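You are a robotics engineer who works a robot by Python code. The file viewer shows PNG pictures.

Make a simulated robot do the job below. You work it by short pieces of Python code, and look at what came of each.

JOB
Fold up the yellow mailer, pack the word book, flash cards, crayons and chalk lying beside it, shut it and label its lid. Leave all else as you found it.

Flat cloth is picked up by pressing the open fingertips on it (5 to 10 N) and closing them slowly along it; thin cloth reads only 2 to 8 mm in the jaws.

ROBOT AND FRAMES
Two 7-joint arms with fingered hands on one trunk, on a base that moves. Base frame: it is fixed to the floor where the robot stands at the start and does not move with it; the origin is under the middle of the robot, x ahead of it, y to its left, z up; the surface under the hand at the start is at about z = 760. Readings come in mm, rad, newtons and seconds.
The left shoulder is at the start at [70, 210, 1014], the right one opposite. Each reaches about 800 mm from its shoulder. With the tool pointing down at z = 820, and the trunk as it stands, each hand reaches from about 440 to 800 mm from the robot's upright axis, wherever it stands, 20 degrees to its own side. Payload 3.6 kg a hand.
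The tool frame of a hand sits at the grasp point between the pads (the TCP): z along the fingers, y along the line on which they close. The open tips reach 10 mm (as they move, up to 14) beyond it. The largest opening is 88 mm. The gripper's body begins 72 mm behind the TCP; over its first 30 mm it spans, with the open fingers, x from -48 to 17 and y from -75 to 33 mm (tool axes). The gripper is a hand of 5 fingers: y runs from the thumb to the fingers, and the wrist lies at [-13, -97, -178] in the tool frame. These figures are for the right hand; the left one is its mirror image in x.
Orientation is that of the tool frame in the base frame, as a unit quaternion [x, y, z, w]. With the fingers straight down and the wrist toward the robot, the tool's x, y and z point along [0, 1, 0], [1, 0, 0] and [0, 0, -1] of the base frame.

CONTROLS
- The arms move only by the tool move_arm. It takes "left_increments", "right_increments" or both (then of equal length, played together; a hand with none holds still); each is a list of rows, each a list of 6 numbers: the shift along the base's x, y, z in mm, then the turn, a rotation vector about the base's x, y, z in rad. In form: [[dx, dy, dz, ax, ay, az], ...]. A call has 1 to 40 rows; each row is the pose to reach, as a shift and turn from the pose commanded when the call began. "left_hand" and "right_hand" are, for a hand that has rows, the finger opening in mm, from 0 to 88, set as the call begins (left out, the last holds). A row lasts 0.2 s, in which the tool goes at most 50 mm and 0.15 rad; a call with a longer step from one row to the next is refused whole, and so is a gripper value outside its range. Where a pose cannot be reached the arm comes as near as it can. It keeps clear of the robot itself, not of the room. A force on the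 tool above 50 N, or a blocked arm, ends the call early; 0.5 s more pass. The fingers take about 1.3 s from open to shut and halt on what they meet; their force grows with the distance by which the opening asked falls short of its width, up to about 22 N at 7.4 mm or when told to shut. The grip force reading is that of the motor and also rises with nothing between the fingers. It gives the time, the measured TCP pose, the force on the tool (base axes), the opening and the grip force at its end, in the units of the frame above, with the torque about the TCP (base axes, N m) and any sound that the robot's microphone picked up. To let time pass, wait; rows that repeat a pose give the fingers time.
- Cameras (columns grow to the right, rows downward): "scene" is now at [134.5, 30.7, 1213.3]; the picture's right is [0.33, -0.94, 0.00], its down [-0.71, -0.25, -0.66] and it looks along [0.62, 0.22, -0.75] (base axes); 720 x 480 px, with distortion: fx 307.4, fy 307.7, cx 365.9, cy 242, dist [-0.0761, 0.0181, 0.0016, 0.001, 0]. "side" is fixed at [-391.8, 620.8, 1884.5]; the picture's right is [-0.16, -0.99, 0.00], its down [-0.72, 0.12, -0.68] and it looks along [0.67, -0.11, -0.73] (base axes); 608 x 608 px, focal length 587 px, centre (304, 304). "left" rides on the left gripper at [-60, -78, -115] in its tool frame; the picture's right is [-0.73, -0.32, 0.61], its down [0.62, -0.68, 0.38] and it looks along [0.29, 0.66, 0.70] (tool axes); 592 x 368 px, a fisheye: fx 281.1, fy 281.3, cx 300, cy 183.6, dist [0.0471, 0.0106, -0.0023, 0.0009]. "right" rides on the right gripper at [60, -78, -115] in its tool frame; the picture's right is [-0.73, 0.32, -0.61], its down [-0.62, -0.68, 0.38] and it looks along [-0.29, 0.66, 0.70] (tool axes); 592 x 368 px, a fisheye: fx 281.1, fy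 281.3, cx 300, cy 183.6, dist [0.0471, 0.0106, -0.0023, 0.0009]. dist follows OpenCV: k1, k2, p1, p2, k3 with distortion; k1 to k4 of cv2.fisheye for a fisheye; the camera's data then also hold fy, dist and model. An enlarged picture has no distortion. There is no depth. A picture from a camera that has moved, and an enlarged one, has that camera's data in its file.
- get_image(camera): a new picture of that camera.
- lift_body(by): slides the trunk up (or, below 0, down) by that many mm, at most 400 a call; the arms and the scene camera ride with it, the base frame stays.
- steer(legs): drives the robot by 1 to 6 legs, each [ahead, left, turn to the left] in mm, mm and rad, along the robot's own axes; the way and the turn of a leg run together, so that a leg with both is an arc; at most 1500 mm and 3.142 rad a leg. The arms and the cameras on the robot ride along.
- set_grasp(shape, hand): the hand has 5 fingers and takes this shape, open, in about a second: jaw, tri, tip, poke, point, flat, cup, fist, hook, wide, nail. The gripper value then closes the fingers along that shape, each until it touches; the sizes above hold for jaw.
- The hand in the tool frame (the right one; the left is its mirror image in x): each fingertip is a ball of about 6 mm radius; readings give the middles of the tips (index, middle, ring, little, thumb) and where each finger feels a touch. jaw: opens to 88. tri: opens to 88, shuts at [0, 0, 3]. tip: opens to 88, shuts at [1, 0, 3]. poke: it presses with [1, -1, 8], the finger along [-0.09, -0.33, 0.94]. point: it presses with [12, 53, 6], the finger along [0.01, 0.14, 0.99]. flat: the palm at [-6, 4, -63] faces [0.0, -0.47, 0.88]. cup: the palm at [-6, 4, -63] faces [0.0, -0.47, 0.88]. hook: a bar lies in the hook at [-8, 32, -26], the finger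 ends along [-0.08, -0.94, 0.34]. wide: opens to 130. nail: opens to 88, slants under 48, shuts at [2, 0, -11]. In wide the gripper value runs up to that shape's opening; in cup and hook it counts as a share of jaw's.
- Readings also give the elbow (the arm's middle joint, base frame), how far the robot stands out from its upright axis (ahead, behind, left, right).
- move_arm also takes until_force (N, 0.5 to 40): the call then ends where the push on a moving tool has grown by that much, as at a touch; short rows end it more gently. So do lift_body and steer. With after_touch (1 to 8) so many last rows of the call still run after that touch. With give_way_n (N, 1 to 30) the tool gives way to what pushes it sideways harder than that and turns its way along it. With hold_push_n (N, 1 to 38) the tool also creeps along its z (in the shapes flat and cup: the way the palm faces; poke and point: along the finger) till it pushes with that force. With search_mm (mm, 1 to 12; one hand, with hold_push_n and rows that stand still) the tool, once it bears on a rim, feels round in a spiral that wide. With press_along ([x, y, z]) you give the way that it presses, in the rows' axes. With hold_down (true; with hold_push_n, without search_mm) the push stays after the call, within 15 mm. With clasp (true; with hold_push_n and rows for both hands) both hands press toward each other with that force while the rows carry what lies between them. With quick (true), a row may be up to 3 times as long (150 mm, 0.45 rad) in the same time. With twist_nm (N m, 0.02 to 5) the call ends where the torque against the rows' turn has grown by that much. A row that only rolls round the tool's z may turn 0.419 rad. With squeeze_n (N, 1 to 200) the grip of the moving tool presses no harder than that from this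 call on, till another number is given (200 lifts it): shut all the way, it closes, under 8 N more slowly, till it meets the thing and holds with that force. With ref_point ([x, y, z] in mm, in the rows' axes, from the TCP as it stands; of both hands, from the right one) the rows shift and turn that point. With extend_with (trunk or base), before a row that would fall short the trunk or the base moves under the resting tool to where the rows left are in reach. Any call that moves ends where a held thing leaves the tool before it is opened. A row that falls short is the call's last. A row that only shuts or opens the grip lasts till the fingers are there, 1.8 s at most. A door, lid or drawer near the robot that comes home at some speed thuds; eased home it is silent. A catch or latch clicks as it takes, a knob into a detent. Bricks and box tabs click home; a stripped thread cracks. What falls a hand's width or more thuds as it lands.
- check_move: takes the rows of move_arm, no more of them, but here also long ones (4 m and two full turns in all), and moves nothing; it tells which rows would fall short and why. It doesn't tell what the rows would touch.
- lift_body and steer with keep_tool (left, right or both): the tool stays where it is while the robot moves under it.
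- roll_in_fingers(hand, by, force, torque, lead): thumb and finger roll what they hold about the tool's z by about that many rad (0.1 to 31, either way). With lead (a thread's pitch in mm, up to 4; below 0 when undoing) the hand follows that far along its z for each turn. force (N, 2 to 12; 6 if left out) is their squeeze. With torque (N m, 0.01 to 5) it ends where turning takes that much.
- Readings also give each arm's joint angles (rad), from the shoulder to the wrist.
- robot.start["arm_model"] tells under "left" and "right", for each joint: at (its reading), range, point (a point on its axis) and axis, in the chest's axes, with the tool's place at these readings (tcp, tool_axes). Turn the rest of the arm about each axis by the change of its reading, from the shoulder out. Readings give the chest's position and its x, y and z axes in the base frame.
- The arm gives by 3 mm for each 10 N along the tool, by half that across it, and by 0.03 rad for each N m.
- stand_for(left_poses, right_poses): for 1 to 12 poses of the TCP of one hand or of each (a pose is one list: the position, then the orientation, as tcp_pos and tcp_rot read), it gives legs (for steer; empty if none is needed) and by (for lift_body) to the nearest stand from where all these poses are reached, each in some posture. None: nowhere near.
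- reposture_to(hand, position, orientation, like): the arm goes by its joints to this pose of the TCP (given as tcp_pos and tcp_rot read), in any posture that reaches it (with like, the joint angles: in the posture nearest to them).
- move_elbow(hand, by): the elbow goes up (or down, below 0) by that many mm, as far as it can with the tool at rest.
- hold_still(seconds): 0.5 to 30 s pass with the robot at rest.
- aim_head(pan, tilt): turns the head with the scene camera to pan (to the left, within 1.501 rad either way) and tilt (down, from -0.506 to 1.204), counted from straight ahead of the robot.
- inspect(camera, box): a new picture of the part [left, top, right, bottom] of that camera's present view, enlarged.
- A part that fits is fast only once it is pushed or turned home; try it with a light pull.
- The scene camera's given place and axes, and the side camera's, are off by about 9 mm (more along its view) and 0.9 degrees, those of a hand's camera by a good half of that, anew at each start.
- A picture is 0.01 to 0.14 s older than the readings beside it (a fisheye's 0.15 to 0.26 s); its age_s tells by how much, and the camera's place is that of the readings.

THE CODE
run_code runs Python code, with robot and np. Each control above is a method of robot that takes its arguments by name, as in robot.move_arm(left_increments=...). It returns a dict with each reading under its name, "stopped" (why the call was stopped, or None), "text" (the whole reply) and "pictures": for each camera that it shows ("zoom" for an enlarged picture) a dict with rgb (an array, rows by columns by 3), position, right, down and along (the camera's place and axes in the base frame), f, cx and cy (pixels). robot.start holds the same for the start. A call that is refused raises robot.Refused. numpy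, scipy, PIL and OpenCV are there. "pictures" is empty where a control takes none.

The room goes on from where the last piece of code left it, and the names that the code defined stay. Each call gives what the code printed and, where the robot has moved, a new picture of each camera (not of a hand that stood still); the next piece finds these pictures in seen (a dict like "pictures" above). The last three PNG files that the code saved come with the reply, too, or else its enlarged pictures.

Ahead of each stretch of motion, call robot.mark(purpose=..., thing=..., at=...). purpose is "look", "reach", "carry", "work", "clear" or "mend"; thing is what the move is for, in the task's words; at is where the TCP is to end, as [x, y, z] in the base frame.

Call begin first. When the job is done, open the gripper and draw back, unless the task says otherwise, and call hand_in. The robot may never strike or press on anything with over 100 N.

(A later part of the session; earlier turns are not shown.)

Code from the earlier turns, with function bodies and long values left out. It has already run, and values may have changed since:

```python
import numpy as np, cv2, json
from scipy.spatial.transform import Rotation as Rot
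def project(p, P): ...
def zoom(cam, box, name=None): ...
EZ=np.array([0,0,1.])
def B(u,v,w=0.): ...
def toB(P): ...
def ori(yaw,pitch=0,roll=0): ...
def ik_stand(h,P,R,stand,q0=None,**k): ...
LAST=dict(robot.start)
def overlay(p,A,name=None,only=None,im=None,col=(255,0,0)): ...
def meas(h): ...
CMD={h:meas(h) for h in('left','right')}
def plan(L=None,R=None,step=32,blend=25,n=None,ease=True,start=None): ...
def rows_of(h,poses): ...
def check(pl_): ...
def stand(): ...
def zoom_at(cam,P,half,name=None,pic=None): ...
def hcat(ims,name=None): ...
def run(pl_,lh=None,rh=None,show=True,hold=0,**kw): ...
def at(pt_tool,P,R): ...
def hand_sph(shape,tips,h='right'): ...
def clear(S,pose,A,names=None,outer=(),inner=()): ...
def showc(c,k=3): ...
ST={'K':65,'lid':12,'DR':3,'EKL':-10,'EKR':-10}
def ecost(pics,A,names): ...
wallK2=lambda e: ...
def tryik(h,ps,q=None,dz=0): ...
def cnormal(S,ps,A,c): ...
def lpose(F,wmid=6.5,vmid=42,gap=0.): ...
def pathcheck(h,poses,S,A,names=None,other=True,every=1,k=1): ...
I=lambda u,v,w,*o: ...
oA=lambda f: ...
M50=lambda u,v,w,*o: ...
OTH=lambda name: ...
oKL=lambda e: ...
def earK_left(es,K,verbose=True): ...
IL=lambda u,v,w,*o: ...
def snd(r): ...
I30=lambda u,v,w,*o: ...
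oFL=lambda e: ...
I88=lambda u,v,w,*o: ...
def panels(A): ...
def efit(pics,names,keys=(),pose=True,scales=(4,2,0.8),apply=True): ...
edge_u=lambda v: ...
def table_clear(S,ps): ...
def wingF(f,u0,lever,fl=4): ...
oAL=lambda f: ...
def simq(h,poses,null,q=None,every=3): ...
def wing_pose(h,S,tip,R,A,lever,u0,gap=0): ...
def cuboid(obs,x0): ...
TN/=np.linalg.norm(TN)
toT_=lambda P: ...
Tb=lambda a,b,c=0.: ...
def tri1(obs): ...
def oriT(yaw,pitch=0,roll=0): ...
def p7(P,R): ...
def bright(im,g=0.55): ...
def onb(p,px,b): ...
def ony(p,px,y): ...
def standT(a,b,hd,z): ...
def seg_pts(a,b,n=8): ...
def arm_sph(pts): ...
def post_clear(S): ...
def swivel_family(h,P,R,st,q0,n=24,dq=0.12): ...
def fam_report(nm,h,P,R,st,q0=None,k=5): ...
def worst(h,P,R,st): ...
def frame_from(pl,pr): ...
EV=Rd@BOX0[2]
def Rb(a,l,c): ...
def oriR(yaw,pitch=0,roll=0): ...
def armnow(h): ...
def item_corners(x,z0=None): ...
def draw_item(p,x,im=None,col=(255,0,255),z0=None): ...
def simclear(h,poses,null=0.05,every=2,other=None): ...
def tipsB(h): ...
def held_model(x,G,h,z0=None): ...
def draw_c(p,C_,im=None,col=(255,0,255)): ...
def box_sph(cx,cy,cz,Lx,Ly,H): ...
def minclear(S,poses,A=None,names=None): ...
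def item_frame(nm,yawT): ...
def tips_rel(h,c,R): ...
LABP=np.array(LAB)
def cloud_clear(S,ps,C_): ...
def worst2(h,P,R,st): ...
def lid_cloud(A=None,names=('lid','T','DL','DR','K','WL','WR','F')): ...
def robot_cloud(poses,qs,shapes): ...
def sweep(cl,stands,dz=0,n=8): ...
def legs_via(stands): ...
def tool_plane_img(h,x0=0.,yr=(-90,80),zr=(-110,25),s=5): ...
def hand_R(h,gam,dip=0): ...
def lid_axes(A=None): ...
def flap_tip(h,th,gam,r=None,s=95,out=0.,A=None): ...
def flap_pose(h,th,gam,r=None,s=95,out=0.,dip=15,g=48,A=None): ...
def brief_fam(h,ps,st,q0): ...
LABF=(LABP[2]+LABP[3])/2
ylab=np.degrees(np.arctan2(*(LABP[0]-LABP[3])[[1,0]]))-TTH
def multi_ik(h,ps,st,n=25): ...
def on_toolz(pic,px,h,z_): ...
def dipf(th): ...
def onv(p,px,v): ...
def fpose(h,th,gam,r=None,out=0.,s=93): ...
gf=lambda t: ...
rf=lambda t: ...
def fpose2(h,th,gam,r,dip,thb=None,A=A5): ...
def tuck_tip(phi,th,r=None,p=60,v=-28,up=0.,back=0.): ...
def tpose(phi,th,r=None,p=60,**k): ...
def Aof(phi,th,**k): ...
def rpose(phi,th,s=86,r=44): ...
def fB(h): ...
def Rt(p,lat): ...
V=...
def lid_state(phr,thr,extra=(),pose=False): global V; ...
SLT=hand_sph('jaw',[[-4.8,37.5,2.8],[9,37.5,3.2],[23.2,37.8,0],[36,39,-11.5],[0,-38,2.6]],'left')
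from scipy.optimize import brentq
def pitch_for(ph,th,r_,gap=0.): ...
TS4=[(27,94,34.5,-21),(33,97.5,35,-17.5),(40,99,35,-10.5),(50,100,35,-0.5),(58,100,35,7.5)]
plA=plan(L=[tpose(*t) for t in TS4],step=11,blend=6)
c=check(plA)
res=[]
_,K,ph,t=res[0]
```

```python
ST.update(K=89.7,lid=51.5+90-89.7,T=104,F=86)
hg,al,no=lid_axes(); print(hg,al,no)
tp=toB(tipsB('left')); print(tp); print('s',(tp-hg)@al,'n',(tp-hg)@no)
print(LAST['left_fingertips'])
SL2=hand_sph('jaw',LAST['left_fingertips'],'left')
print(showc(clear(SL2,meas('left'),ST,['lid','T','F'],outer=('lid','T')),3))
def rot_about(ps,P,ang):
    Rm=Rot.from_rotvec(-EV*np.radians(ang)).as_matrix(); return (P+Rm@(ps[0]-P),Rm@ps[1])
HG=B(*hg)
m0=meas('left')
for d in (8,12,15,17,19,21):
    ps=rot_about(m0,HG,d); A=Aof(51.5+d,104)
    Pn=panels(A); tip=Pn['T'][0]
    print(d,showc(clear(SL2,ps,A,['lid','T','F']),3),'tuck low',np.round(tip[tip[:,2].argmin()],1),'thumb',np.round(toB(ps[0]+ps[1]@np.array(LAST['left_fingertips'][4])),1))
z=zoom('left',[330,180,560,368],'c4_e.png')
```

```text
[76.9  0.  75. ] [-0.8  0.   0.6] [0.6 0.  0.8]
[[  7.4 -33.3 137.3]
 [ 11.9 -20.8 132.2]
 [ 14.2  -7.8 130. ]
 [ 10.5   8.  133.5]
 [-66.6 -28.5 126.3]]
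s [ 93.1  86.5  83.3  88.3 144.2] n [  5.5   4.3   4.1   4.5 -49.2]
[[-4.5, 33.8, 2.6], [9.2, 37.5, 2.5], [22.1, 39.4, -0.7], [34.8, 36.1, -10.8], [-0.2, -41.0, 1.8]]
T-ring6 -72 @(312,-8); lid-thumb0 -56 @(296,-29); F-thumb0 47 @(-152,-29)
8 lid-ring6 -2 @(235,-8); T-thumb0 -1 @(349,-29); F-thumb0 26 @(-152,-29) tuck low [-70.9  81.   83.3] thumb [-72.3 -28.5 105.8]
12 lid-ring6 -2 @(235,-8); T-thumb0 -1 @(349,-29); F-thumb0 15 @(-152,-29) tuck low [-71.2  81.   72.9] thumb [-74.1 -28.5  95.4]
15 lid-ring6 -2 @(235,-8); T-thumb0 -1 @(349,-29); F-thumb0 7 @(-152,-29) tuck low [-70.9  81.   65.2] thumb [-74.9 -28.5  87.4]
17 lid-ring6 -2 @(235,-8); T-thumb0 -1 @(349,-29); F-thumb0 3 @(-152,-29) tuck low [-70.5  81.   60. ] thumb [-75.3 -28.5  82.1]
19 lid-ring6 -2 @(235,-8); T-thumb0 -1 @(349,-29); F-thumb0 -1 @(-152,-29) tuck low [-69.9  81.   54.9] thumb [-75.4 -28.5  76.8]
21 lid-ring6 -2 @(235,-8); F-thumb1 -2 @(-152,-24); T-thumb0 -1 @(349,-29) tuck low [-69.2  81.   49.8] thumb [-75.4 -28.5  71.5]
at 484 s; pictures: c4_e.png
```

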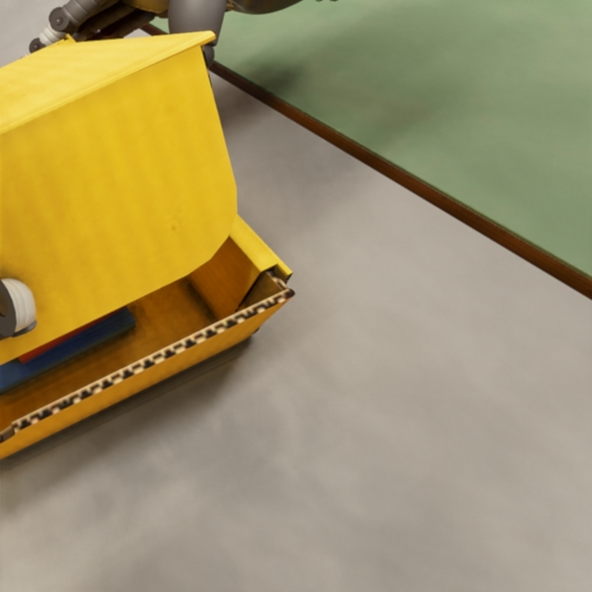

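```python
c0=CMD['left']
plA={'left':[rot_about(c0,HG,d) for d in (2,5,8,11,13.5,15.5,16.5)]}
robot.mark(purpose='work',thing='mailer lid',at=[float(x) for x in plA['left'][-1][0]])
r=run(plA)
V=[zoom_at('scene',B(0,0,90),100),zoom('right',[0,0,368,368]),zoom('left',[270,46,592,368])]
ST.update(Aof(69,104)); efit(V,['K','F','WL','WR','lid','T','DR'],keys=('K','lid','T','F'),pose=False); print('phi',ST['K']+ST['lid']-90,ST['T'])
tp=toB(tipsB('left')); print(tp, LAST['left_fingertips'])
hcat([overlay(V[0],ST,only=['lid','T','F']),overlay(V[1],ST,only=['lid','T','F']),overlay(V[2],ST,only=['lid','T','F'])],'c4_f.png')
hcat([V[0]['rgb'],V[1]['rgb'],V[2]['rgb']],'c4_f2.png')
```

```text
t=486.2 stop=None
 left B[-38.4 -29.   98.8] F[-3.1  1.6  3.8] gap 61.3 gf 0.5 q[0.74, 0.48, -1.5, 1.86, -0.36, -1.06, 1.87]
 right B[  42.1 -114.7   53.3] F[-0.5  0.5  0.5] gap 88.8 gf 0.0 q[1.2, 0.49, -2.16, 0.81, 0.39, 0.78, 2.1]
 {'left_touch': [None, [11.2, 37.2, 8.6], [23.2, 36.8, 2.5], [36.4, 33.2, -8.2], [-0.1, -36.5, 3.8]]}
   left off target [ 1.1 -2.1 -1.2] rot 0.007
efit {'K': 88.62, 'lid': 69.43, 'T': 101.16, 'F': 86.45} inliers 270/771
phi 68.05406627612075 101.15932839472786
[[ -5.4 -34.8 112.5]
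 [ -0.2 -21.8 108.9]
 [  1.6  -8.7 107.9]
 [ -2.    7.4 109.4]
 [-75.1 -29.7  80.5]] [[-4.7, 35.7, 3.3], [9.4, 38.9, 2.7], [22.0, 40.1, -1.3], [35.4, 37.3, -10.6], [-0.2, -41.0, 1.8]]
at 486 s; pictures: scene, left, side, c4_f.png, c4_f2.png
```

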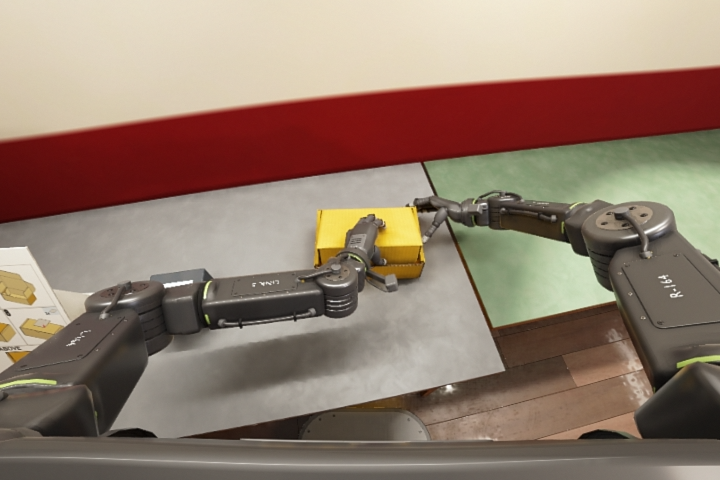

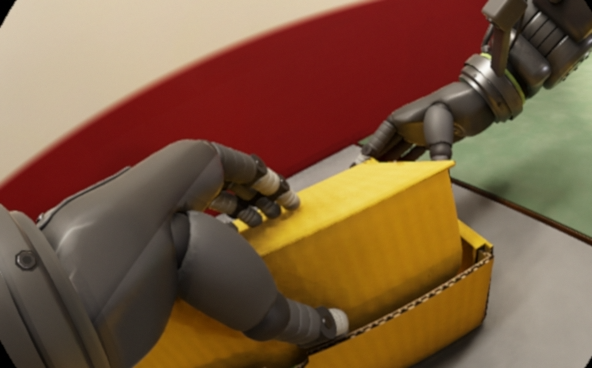

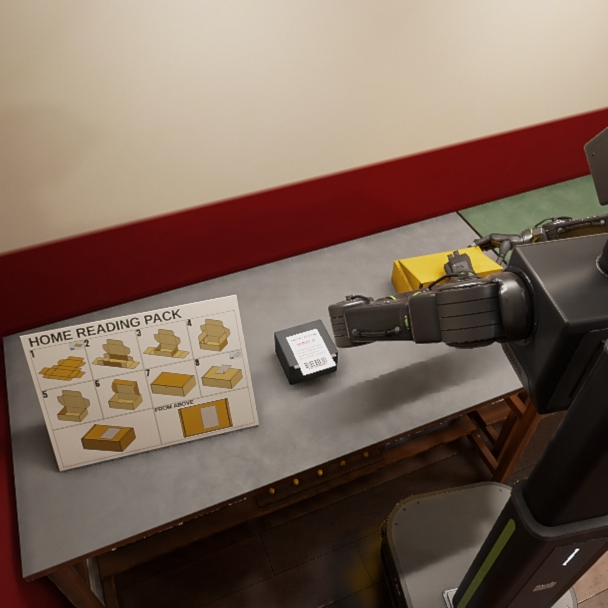

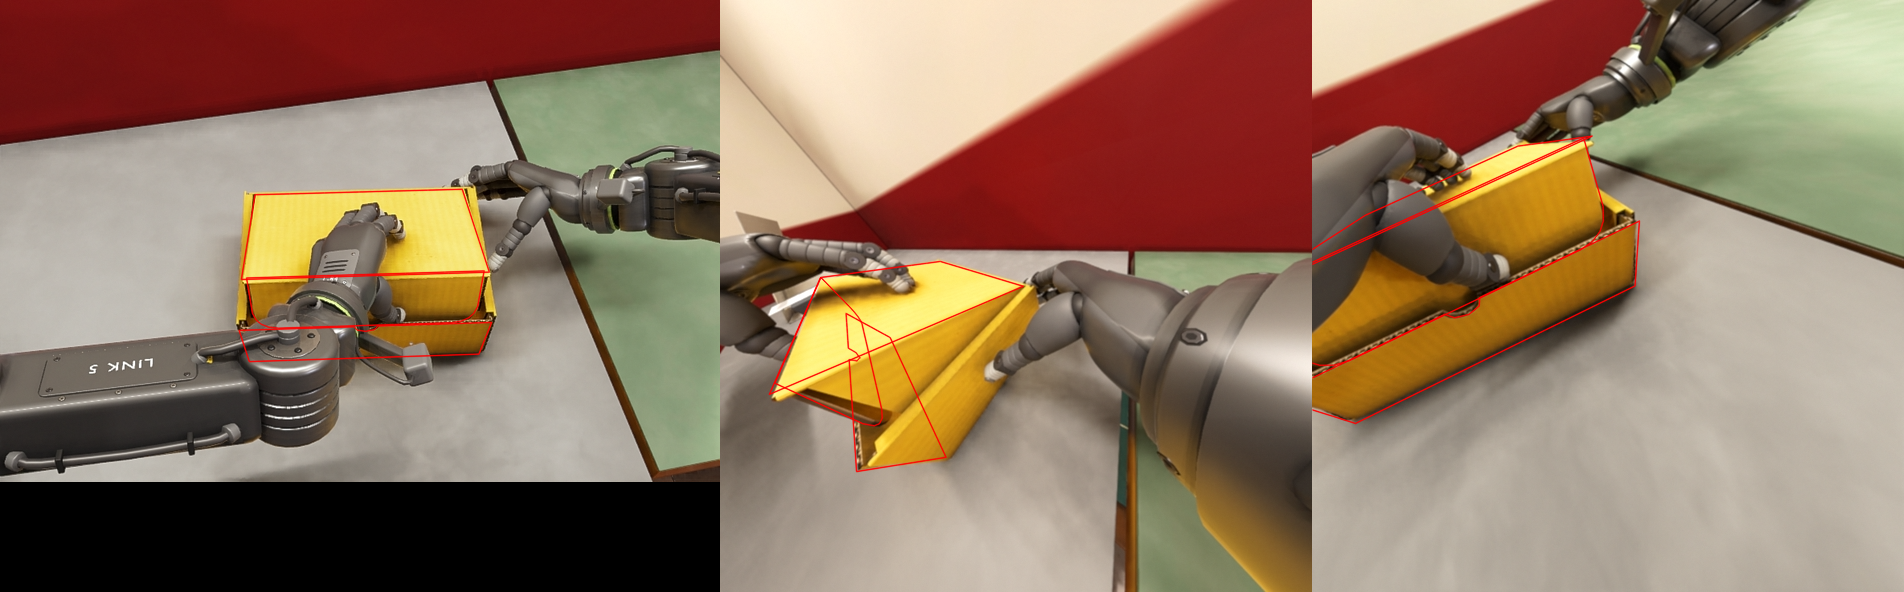

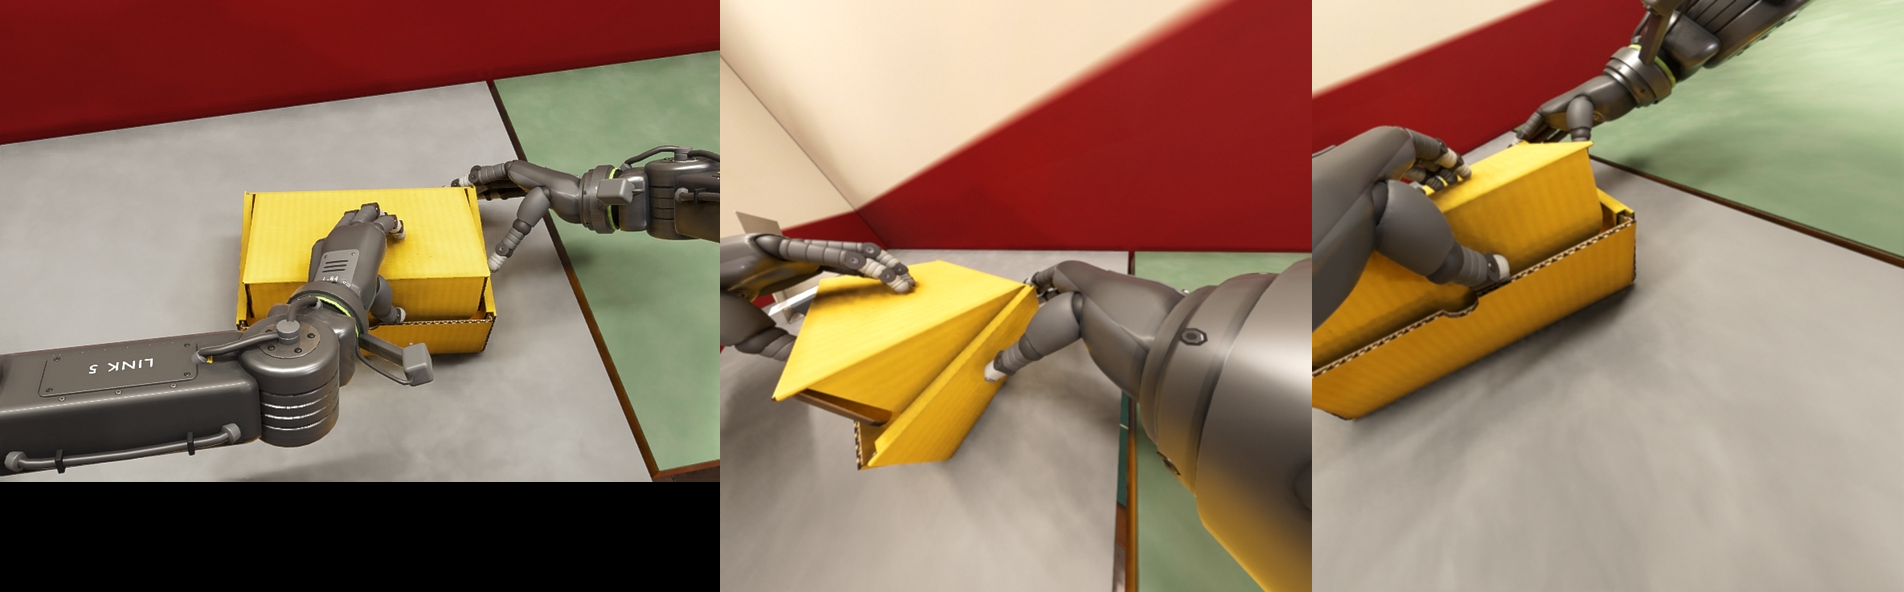

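```python
ST.update(K=89.3); ST.update(Aof(69.3,102)); hg=lid_axes()[0]; HG=B(*hg)
c0=CMD['left']; m0=meas('left'); tpw=tipsB('left'); PV=tpw[1:3].mean(0); TH0=np.array([0,-38.5,2.4])
def roll_pose(base,d,wt):
    ps=rot_about(base,HG,d); mm=rot_about(m0,HG,d); Pv=rot_about((PV,np.eye(3)),HG,d)[0]
    f=lambda a: toB((lambda q:q[0]+q[1]@TH0)(rot_about(mm,Pv,a)))[2]-wt
    a=brentq(f,-80,10); al_=(Pv-HG)-EV*((Pv-HG)@EV); al_/=np.linalg.norm(al_)
    q=rot_about(ps,Pv,a); return (q[0]+al_*np.radians(a)*3.0,q[1]),a
RS=[(1,84),(3,87),(6,89),(9.5,90),(13,91),(16,92),(18.5,93),(20,93.5)]
seq=[]
for d,wt in RS:
    q,a=roll_pose(c0,d,wt); qm,_=roll_pose(m0,d,wt); seq.append(q)
    ph=69.3+d; Q=np.array([hg[0]-149.5*np.sin(np.radians(ph)),hg[2]+149.5*np.cos(np.radians(ph))])
    # tuck leaning on the front wall
    th=brentq(lambda t:(Q[0]-69.5*np.sin(np.radians(ph+t)))-(-75.7-0.07*(Q[1]+69.5*np.cos(np.radians(ph+t)))+0.85),70,110)
    print(round(ph,1),round(th,1),'rel rot',round(a,1),np.round(toB(qm[0]),1),'thumb',np.round(toB(qm[0]+qm[1]@TH0),1),showc(clear(SLT,qm,Aof(ph,th),['lid','T','F']),3))
plB={'left':seq}; c=check(plB)
print(np.abs(np.diff(np.array([[0]*6]+rows_of('left',seq)),axis=0)).max(0))
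```

```text
70.3 96.8 rel rot -4.4 [-39.2 -29.   99.7] thumb [-74.4 -29.8  83.9] T-thumb0 -7 @(343,-30); lid-ring6 -5 @(235,-8); F-thumb0 5 @(-152,-30)
72.3 96.5 rel rot -10.7 [-40.4 -29.   99.8] thumb [-76.7 -29.8  86.8] lid-ring6 -5 @(235,-8); T-thumb0 -3 @(335,-30); F-thumb0 6 @(-152,-30)
75.3 95.8 rel rot -18.3 [-41.7 -29.   98.8] thumb [-78.9 -29.8  88.7] lid-ring6 -5 @(235,-8); T-thumb0 -0 @(326,-30); F-thumb0 7 @(-152,-30)
78.8 94.5 rel rot -26.1 [-42.6 -29.   96.9] thumb [-80.5 -29.8  89.7] lid-ring6 -5 @(235,-8); T-thumb0 1 @(316,-30); F-thumb0 8 @(-152,-30)
82.3 92.8 rel rot -34.0 [-43. -29.  95.] thumb [-81.4 -29.8  90.7] lid-ring6 -5 @(235,-8); T-thumb0 2 @(306,-30); F-thumb0 9 @(-152,-30)
85.3 91.0 rel rot -40.9 [-42.9 -29.   93.4] thumb [-81.4 -29.8  91.7] lid-ring6 -5 @(234,-8); T-thumb0 3 @(301,-30); F-thumb0 10 @(-152,-30)
87.8 89.2 rel rot -46.8 [-42.5 -29.   92.2] thumb [-81.  -29.8  92.8] lid-ring6 -5 @(234,-8); T-thumb0 8 @(301,-30); F-thumb0 11 @(-152,-30)
89.3 88.0 rel rot -50.3 [-42.1 -29.   91.4] thumb [-80.6 -29.8  93.3] lid-ring6 -5 @(234,-8); T-thumb0 11 @(301,-30); F-thumb0 11 @(-152,-30)
check: every row is in reach
left fingertips at the last pose, as now bent (base frame): [[629.0, 48.0, 851.0], [631.0, 61.0, 844.0], [631.0, 75.0, 843.0], [627.0, 90.0, 846.0], [553.0, 46.0, 858.0]]
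[1.1 0.1 1.9 0.  0.1 0. ]
at 486 s; pictures: scene, side
```

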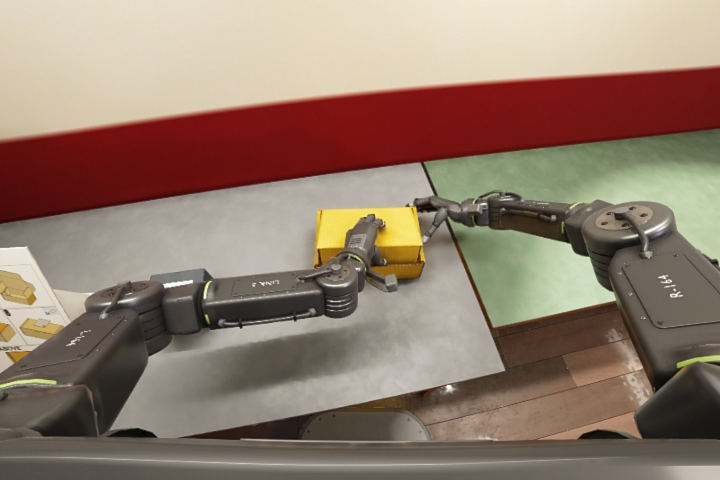

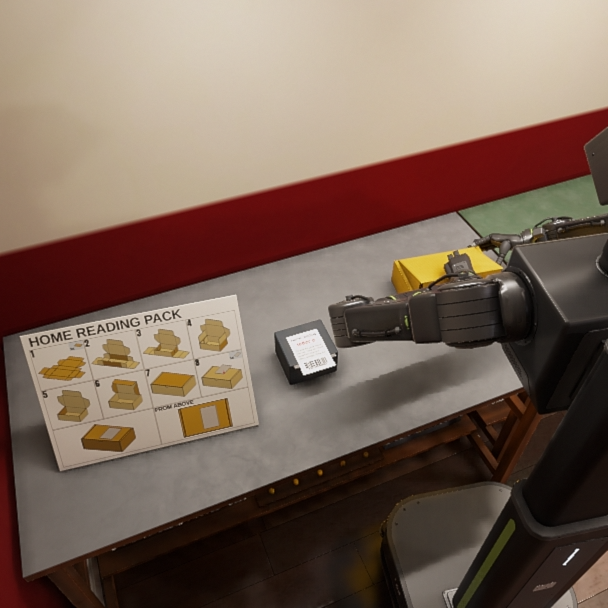

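```python
seq2=[]
prev=CMD['left']
pl2=plan(L=seq,n=11,blend=2)
robot.mark(purpose='work',thing='mailer lid',at=[float(x) for x in seq[-1][0]])
r=run(pl2)
V=[zoom_at('scene',B(0,0,70),100),zoom('right',[0,0,368,368]),zoom('left',[270,46,592,368])]
ST.update(Aof(88,88)); efit(V,['K','F','WL','WR','lid'],keys=('K','lid','F'),pose=False); print('phi',ST['K']+ST['lid']-90,ST['T'])
tp=toB(tipsB('left')); print(tp, LAST['left_fingertips'])
hcat([overlay(V[0],ST,only=['lid','F']),overlay(V[1],ST,only=['lid','F']),overlay(V[2],ST,only=['lid','F'])],'c4_g.png')
hcat([V[0]['rgb'],V[1]['rgb'],V[2]['rgb']],'c4_g2.png')
```

```text
t=488.8 stop=None
 left B[-41.2 -29.   94.7] F[ 1.3 -0.1  2.7] gap 59.1 gf 0.1 q[0.93, 0.46, -1.44, 1.78, 0.46, -1.06, 1.65]
 right B[  42.5 -114.9   53. ] F[-0.  -0.2 -0.2] gap 88.8 gf 0.1 q[1.21, 0.49, -2.16, 0.82, 0.39, 0.77, 2.1]
 {'left_touch': [None, None, [26.8, 38.5, 7.1], None, None]}
   left off target [ 1.3 -2.1  1.7] rot 0.008
efit {'K': 89.3, 'lid': 88.7, 'F': 86.61} inliers 200/396
phi 88.0 88
[[ -5.7 -34.3  90.2]
 [ -4.9 -22.1  84. ]
 [ -3.7  -9.3  81.3]
 [ -3.9   7.   85.7]
 [-78.9 -30.6  97.1]] [[-4.3, 35.8, 2.8], [9.3, 37.2, 3.2], [22.0, 38.6, 0.2], [35.0, 37.9, -10.6], [-0.9, -37.8, 2.1]]
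at 489 s; pictures: scene, left, side, c4_g.png, c4_g2.png
```

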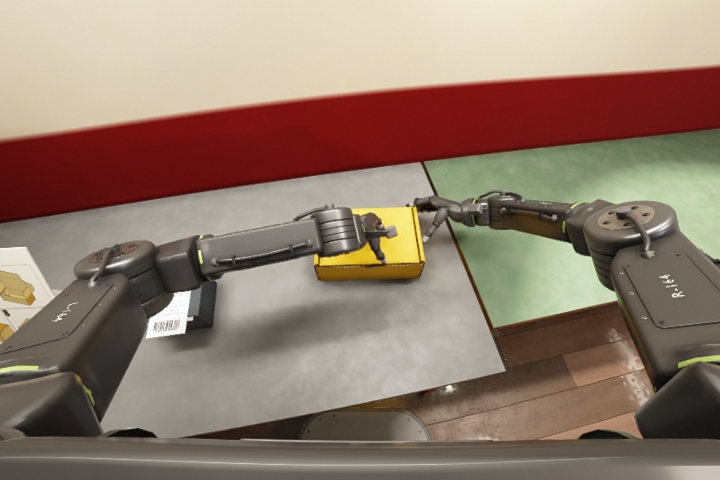

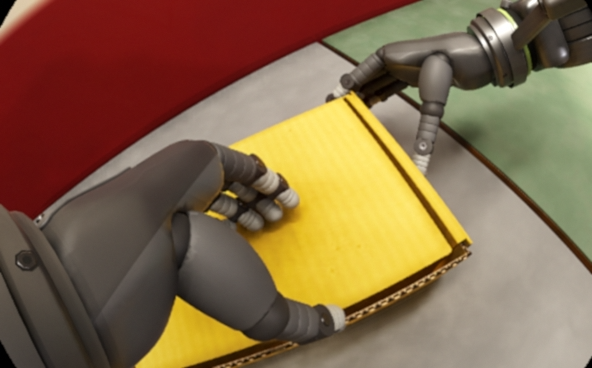

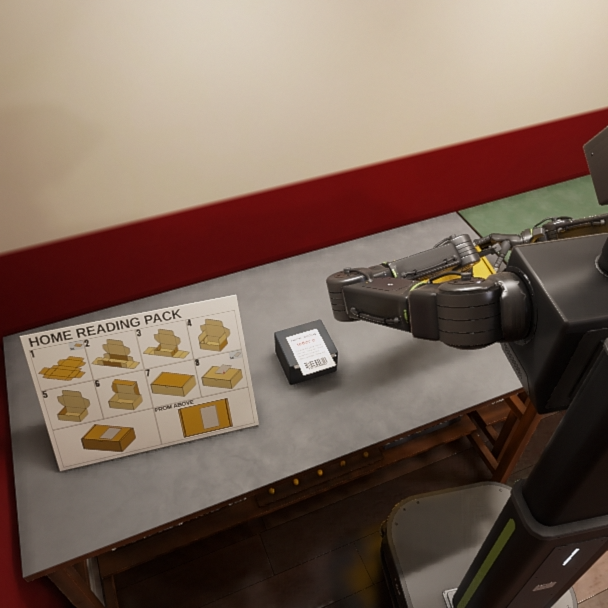

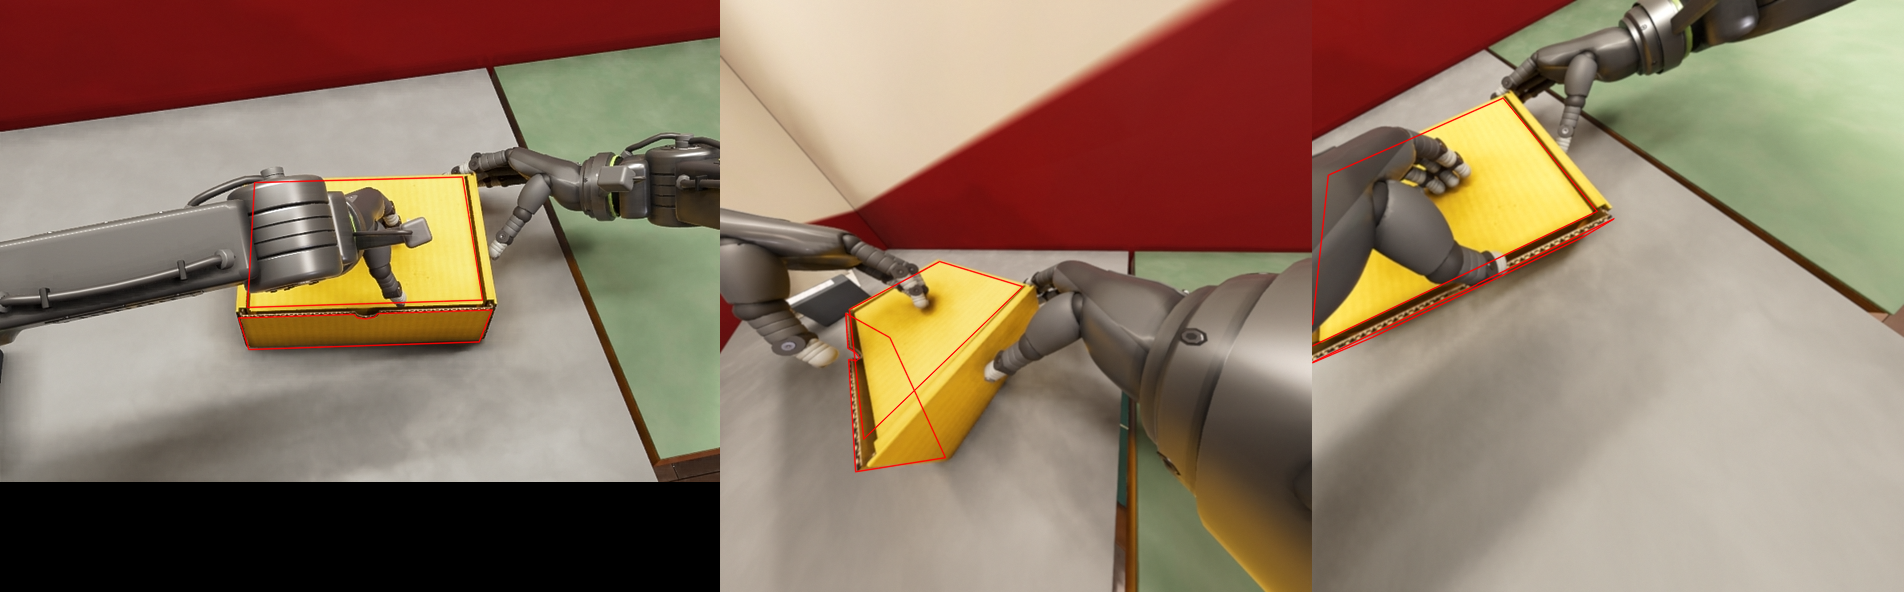

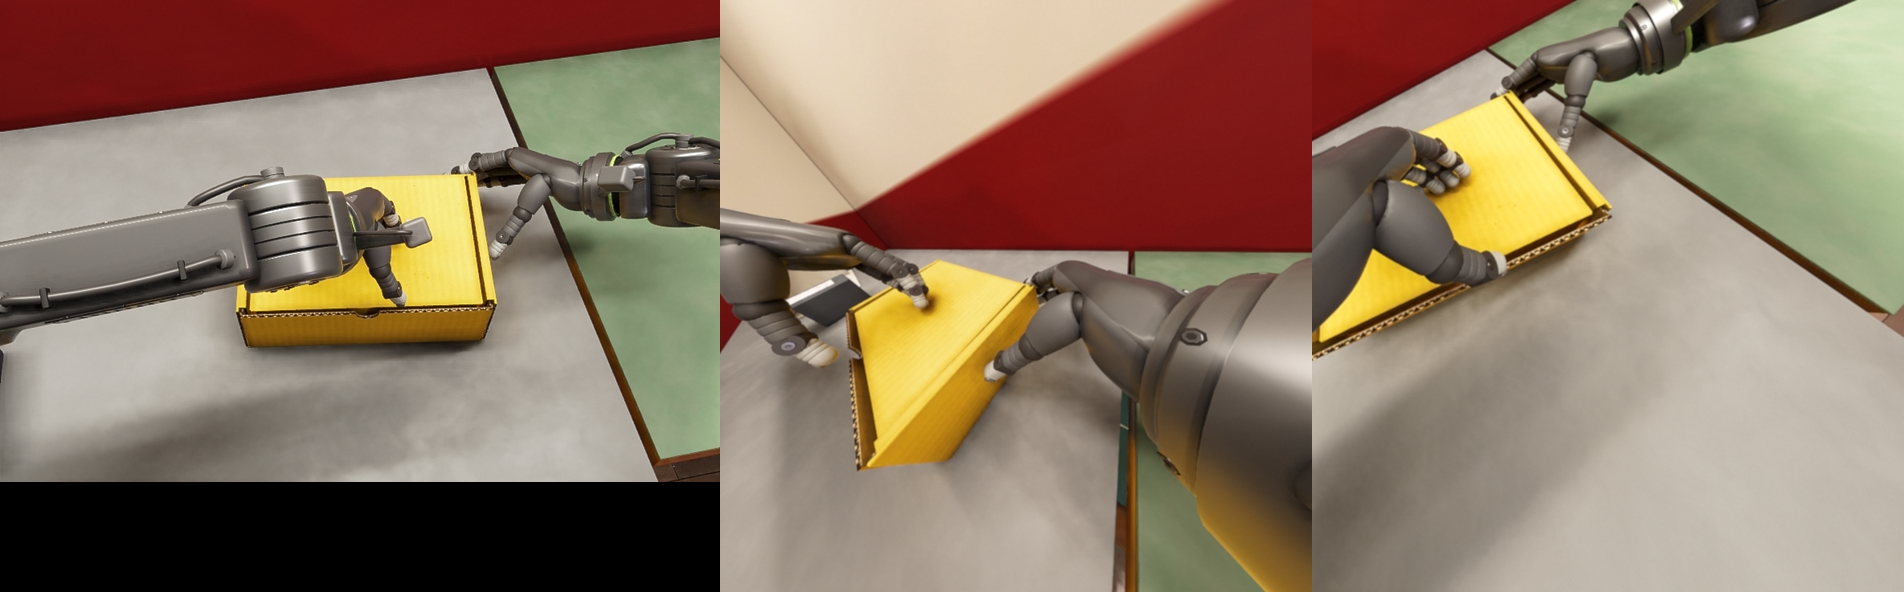

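```python
c0=CMD['left']
pl2={'left':[(c0[0]-EZ*d,c0[1]) for d in (2,4,6,8,10)]}
robot.mark(purpose='work',thing='mailer lid',at=[float(x) for x in pl2['left'][-1][0]])
r=run(pl2,until_force=6)
tp=toB(tipsB('left')); print(tp, LAST['left_fingertips']); print(r.get('heard'))
V=[zoom_at('scene',B(0,0,70),70),zoom('right',[60,120,308,368]),zoom('left',[270,46,592,368])]
hcat([V[0]['rgb'],V[1]['rgb'],V[2]['rgb']],'c4_h.png')
```

```text
t=490.1 stop=stopped in row 4 (left hand): the force on the tool changed by as much as was asked; the commanded pose now lies on the row's line, as far along as the tool got
 left B[-40.5 -29.3  94.8] F[-0.4 -1.   3.5] gap 59.1 gf 0.1 q[0.92, 0.46, -1.44, 1.78, 0.46, -1.06, 1.64]
 right B[  42.2 -115.1   52.9] F[-0.7 -0.2 -0.1] gap 88.8 gf 0.0 q[1.21, 0.49, -2.16, 0.82, 0.39, 0.78, 2.1]
 {'left_touch': [None, None, [27.0, 36.9, 6.9], None, None]}
   left off target [ 1.9 -2.4 11.8] rot 0.009
[[ -5.  -34.5  90.3]
 [ -4.2 -22.3  84.2]
 [ -6.2  -9.1  80.5]
 [ -3.2   6.8  85.9]
 [-78.3 -30.8  97.2]] [[-4.3, 35.8, 2.8], [9.3, 37.2, 3.2], [22.9, 35.5, 1.2], [35.0, 37.9, -10.6], [-0.9, -37.8, 2.1]]
None
at 490 s; pictures: scene, side, c4_h.png
```

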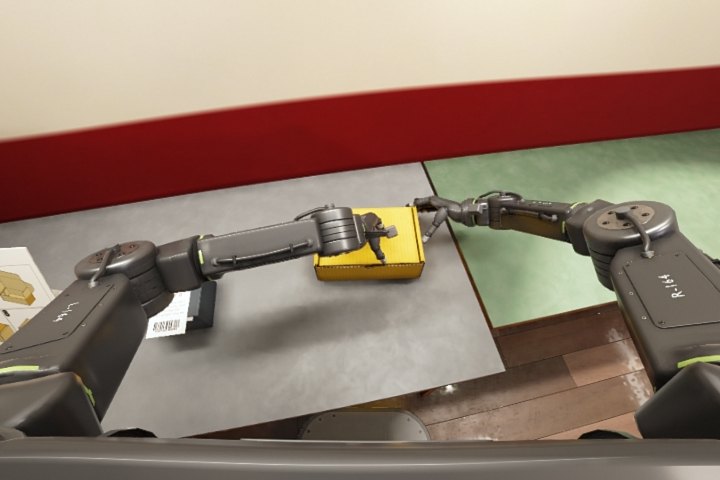

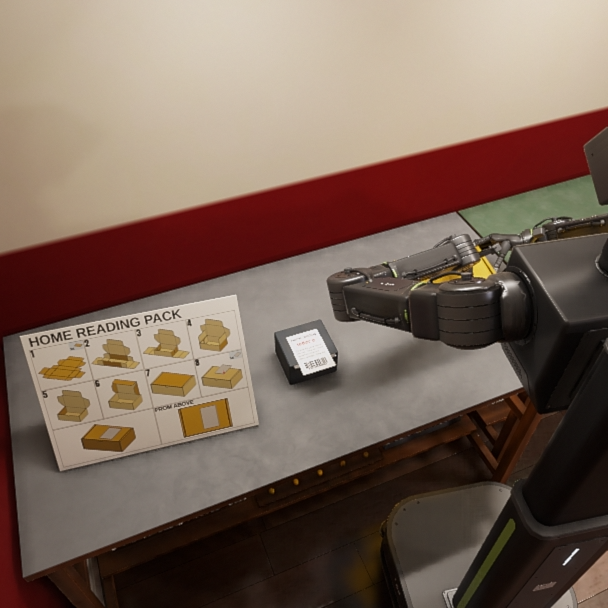

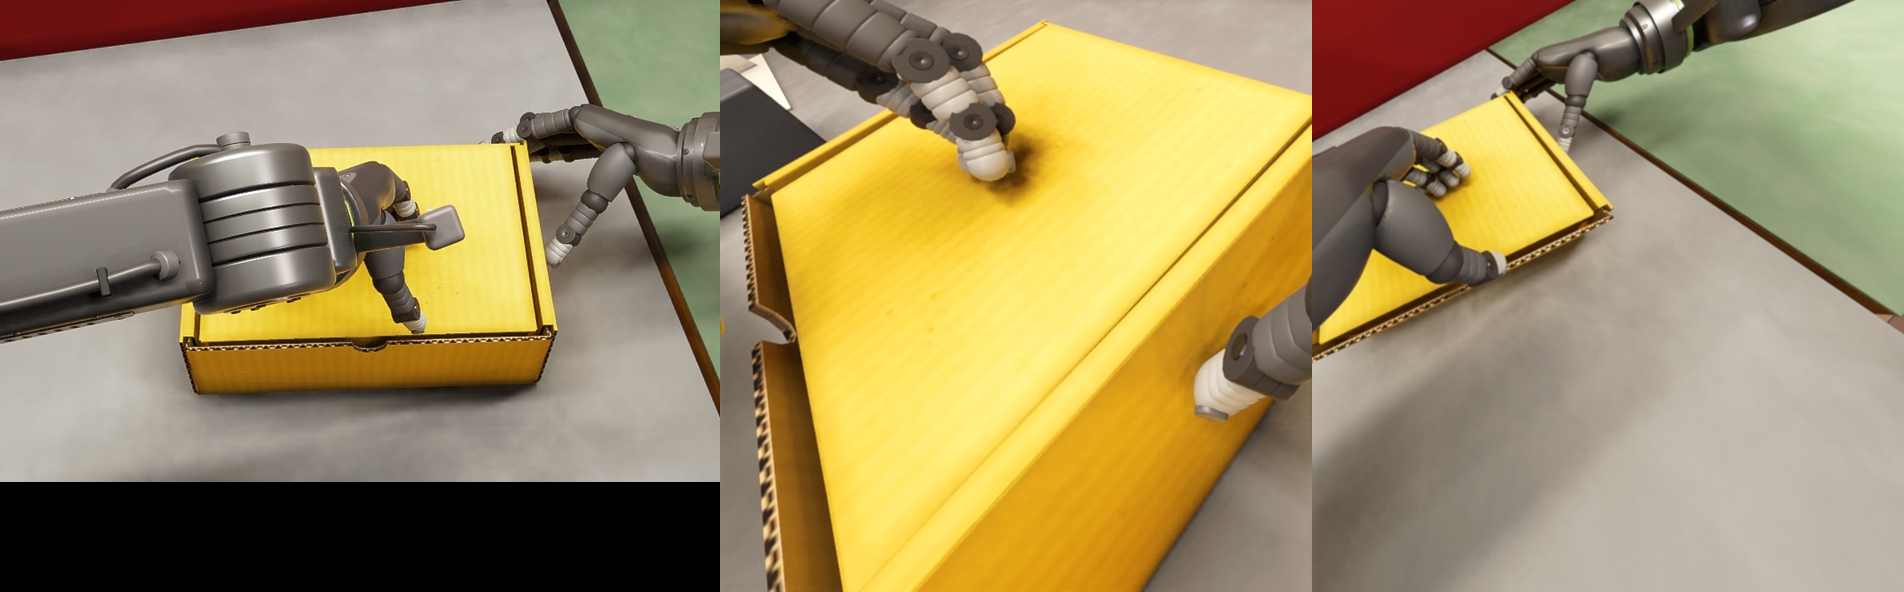

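```python
z1=zoom('side',[262,305,352,395]); z2=zoom('side',[165,345,265,445]); z3=zoom('scene',[120,260,240,340])
im=z1['rgb'].copy(); uv=project(z1,LABP)-0.5; cv2.polylines(im,[(uv*16).astype(np.int32)],True,(255,0,0),1,cv2.LINE_AA,4)
hcat([im,z2['rgb'],z3['rgb']],'c4_i.png')
print(stand(), toT_(np.r_[LAST['robot x, y, heading'][:2],0])); armnow('left'); armnow('right'); print(LAST['trunk travel left (down, up)'], LAST['stands out'])
```

```text
(array([ 106.6,   62.2, 1221.7]), 0.044) [-189.1  155.2 -760.5]
left tcp [283.   23.3  96.5] elbow [171.5 411.9 291.4] poster 179 chest z 1221.7
right tcp [351.1 -74.5  54.6] elbow [  68.8 -237.   349.4] poster 788 chest z 1221.7
[-758.0, 182.0] [649.0, 267.0, 382.0, 407.0]
at 490 s; pictures: c4_i.png
```

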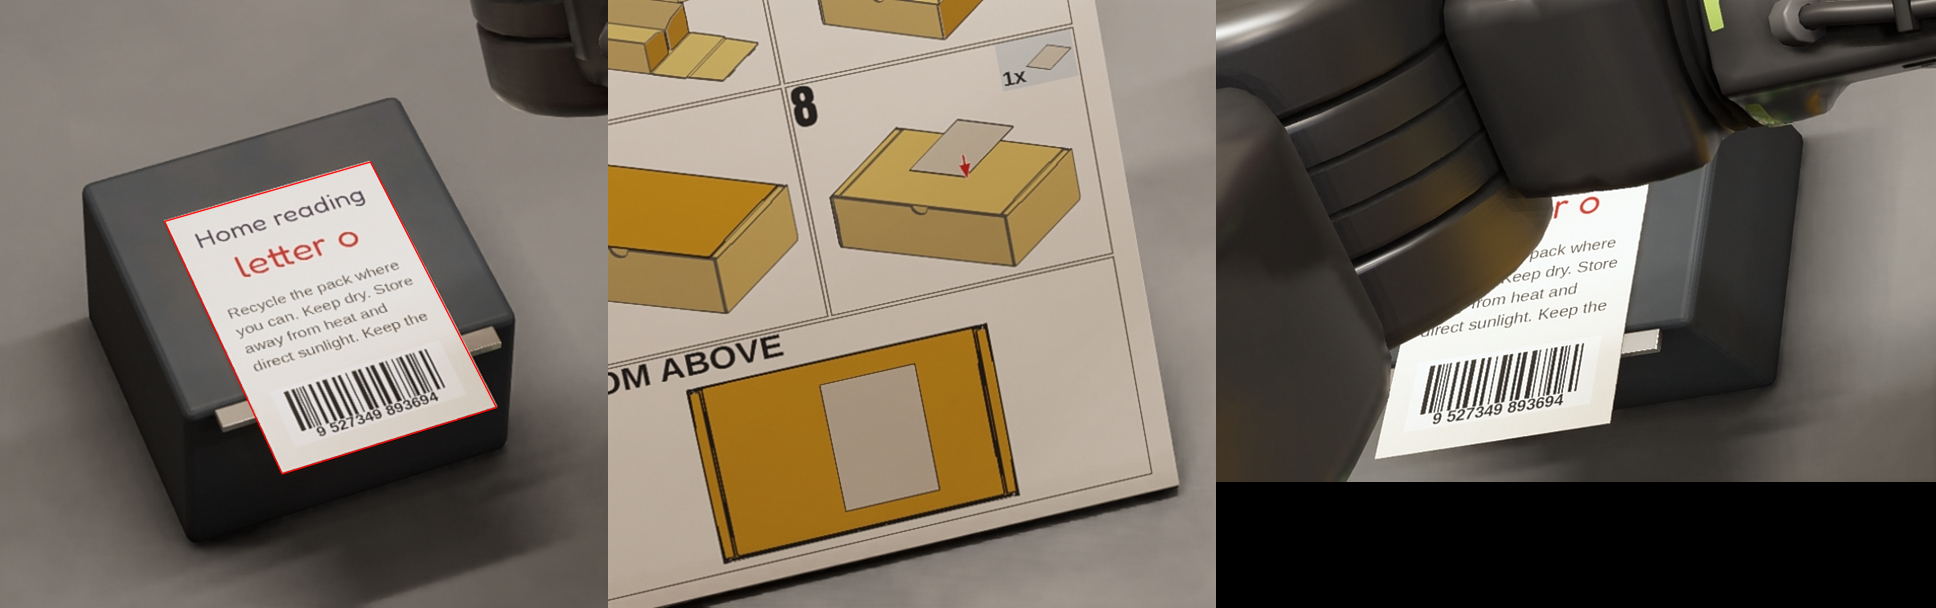

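```python
qL=np.array(LAST['left_joint angles']); qR=np.array(LAST['right_joint angles'])
def pickL(p,d=11,yaw=0): return (LABF+TN*d,oriT(ylab+yaw,p))
def placeL(p,yaw=0): return (B(-46,-22,92),ori(yaw,p))
def ikrep(h,ps,st,q0):
    q,ep,er,mg,pts=ik_stand(h,*ps,st,q0,it=120,null=0.08)
    return 'e%.0f/%.2f m%.2f %s el%s post%.0f'%(ep,er,mg,np.round(q,1).tolist(),toT_(pts[3]).round().tolist(),post_clear(arm_sph(pts)))
for S_ in [(-189,155,-11.7,1222),(-189,155,-11.7,1100),(-290,175,-11.7,1150),(-300,155,0,1150),(-340,130,0,1120),(-340,130,0,1222)]:
    st=standT(*S_); print(S_)
    for p in (55,65):
        print('  pick',p,brief_fam('left',pickL(p),st,qL)); 
    print('  pull',brief_fam('left',(pickL(60)[0]-TN*60+EZ*50,pickL(60)[1]),st,qL))
    print('  place',brief_fam('left',placeL(60),st,qL))
    for yaw,pt in ((45,20),(70,25)):
        ps=at((-2,6,3),B(35,-22,83),ori(yaw,pt))
        print('  rpress',yaw,pt,[ (round(m,2),np.round(q,1).tolist()) for m,q,_ in multi_ik('right',ps,st,6)][:2])
```

```text
(-189, 155, -11.7, 1222)
  pick 55 m0.27 d401 [-0.9, 1.0, -0.3, 1.9, -1.8, -1.1, 2.6] e[-146.0, 615.0, 328.0]
  pick 65 m0.27 d433 [-0.8, 0.8, -0.2, 1.7, -2.0, -1.1, 2.7] e[-170.0, 586.0, 292.0]
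  pull m0.00 d366 [-1.2, 1.1, -0.2, 2.0, -1.8, -1.4, 2.6] e[-145.0, 634.0, 377.0]
  place m0.42 d480 [0.1, 0.1, -0.9, 1.5, -1.7, -1.0, 1.8] e[-45.0, 334.0, 156.0]
  rpress 45 20 [(np.float64(0.79), [1.2, 0.6, -1.8, 1.5, 0.3, -0.3, 1.0]), (np.float64(0.61), [0.4, 0.3, -0.6, 1.5, 0.8, -0.8, -0.4])]
  rpress 70 25 [(np.float64(0.89), [1.1, 0.5, -1.7, 1.2, -0.5, 0.5, 1.6]), (np.float64(0.26), [1.4, 0.4, -2.3, 1.2, -2.5, -0.5, -2.3])]
(-189, 155, -11.7, 1100)
  pick 55 m0.00 d294 [1.1, 1.8, -2.4, 2.3, -1.4, -1.4, 2.5] e[-64.0, 653.0, 339.0]
  pick 65 NO
  pull m0.00 d259 [1.1, 2.0, -2.6, 2.4, -1.7, -1.4, 2.5] e[-140.0, 646.0, 372.0]
  place m0.45 d396 [0.0, 0.0, -0.9, 1.9, -1.4, -0.9, 1.3] e[-48.0, 331.0, 34.0]
  rpress 45 20 [(np.float64(0.72), [1.4, 0.7, -1.8, 1.8, 0.8, -0.4, 0.8]), (np.float64(0.63), [0.9, 0.6, -1.0, 1.8, 0.9, -0.8, 0.2])]
  rpress 70 25 [(np.float64(0.79), [1.2, 0.7, -1.4, 1.5, -1.1, 0.5, 2.2]), (np.float64(0.54), [0.8, 0.6, -0.9, 1.5, 1.6, -0.9, -0.8])]
(-290, 175, -11.7, 1150)
  pick 55 m0.47 d363 [-0.7, 0.5, 0.3, 2.0, -1.8, -0.2, 2.4] e[-294.0, 540.0, 163.0]
  pick 65 m0.48 d392 [-0.7, 0.8, -0.1, 1.9, -1.8, -0.8, 2.5] e[-237.0, 610.0, 212.0]
  pull NO
  place m0.46 d487 [0.4, 0.1, -0.9, 1.4, -1.3, -1.0, 1.6] e[-57.0, 334.0, 110.0]
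  rpress 45 20 [(np.float64(0.65), [0.8, 0.3, -0.8, 1.2, 1.1, -0.8, -0.4]), (np.float64(0.26), [1.6, 0.3, -2.3, 1.2, -2.3, -0.1, -2.1])]
  rpress 70 25 [(np.float64(0.57), [1.2, 0.3, -1.6, 0.6, -0.5, 0.8, 1.6]), (np.float64(0.38), [1.0, 0.2, -0.8, 0.6, 1.8, -1.0, -1.4])]
(-300, 155, 0, 1150)
  pick 55 m0.59 d390 [-0.0, 1.2, -0.7, 1.9, -1.3, -0.8, 2.3] e[-216.0, 638.0, 251.0]
  pick 65 m0.51 d417 [-0.2, 1.0, -0.6, 1.8, -1.7, -0.9, 2.5] e[-235.0, 615.0, 211.0]
  pull m0.35 d333 [-0.4, 1.3, -0.5, 2.2, -1.4, -1.0, 2.3] e[-243.0, 659.0, 304.0]
  place m0.38 d515 [0.6, -0.0, -1.3, 1.3, -1.2, -1.0, 1.7] e[-45.0, 336.0, 147.0]
  rpress 45 20 [(np.float64(0.99), [1.1, 0.7, -1.3, 1.4, 1.2, -0.4, 0.1]), (np.float64(0.55), [1.5, 0.7, -2.0, 1.4, -2.2, 0.1, -2.4])]
  rpress 70 25 [(np.float64(0.79), [1.3, 0.6, -1.7, 1.0, -0.4, 0.6, 1.6]), (np.float64(0.5), [0.9, 0.5, -0.8, 1.0, 1.8, -0.9, -1.2])]
(-340, 130, 0, 1120)
  pick 55 m0.64 d402 [0.1, 1.2, -0.7, 1.9, -1.2, -0.7, 2.3] e[-240.0, 618.0, 235.0]
  pick 65 m0.48 d426 [0.0, 1.1, -0.7, 1.8, -1.6, -0.8, 2.5] e[-246.0, 603.0, 203.0]
  pull m0.39 d343 [-0.0, 1.5, -0.8, 2.1, -1.3, -1.0, 2.4] e[-253.0, 642.0, 309.0]
  place m0.44 d512 [0.7, 0.0, -1.2, 1.3, -1.1, -0.9, 1.7] e[-73.0, 324.0, 126.0]
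  rpress 45 20 [(np.float64(0.81), [1.0, 0.5, -1.1, 1.2, 1.2, -0.6, -0.1]), (np.float64(0.37), [0.7, 0.2, -0.3, 1.2, -2.4, 1.0, 2.6])]
  rpress 70 25 [(np.float64(0.55), [1.1, 0.4, -1.1, 0.7, -1.0, 0.9, 1.9]), (np.float64(0.4), [1.0, 0.3, -0.6, 0.7, 1.7, -1.0, -1.2])]
(-340, 130, 0, 1222)
  pick 55 m0.39 d475 [0.2, 1.0, -0.9, 1.5, -1.6, -0.8, 2.6] e[-224.0, 582.0, 279.0]
  pick 65 m0.25 d503 [0.5, 1.0, -1.4, 1.4, -1.5, -1.2, 2.8] e[-180.0, 576.0, 289.0]
  pull m0.45 d419 [-0.1, 1.2, -0.8, 1.8, -1.6, -0.9, 2.5] e[-264.0, 612.0, 319.0]
  place m0.33 d571 [0.8, -0.1, -1.6, 0.8, -1.1, -1.1, 2.2] e[-62.0, 287.0, 243.0]
  rpress 45 20 [(np.float64(0.84), [1.0, 0.4, -1.4, 0.9, 1.6, -0.3, -0.5]), (np.float64(0.53), [1.3, 0.4, -2.0, 0.9, 0.2, 0.1, 1.5])]
  rpress 70 25 []
at 490 s; pictures: none, as the robot has not moved
```

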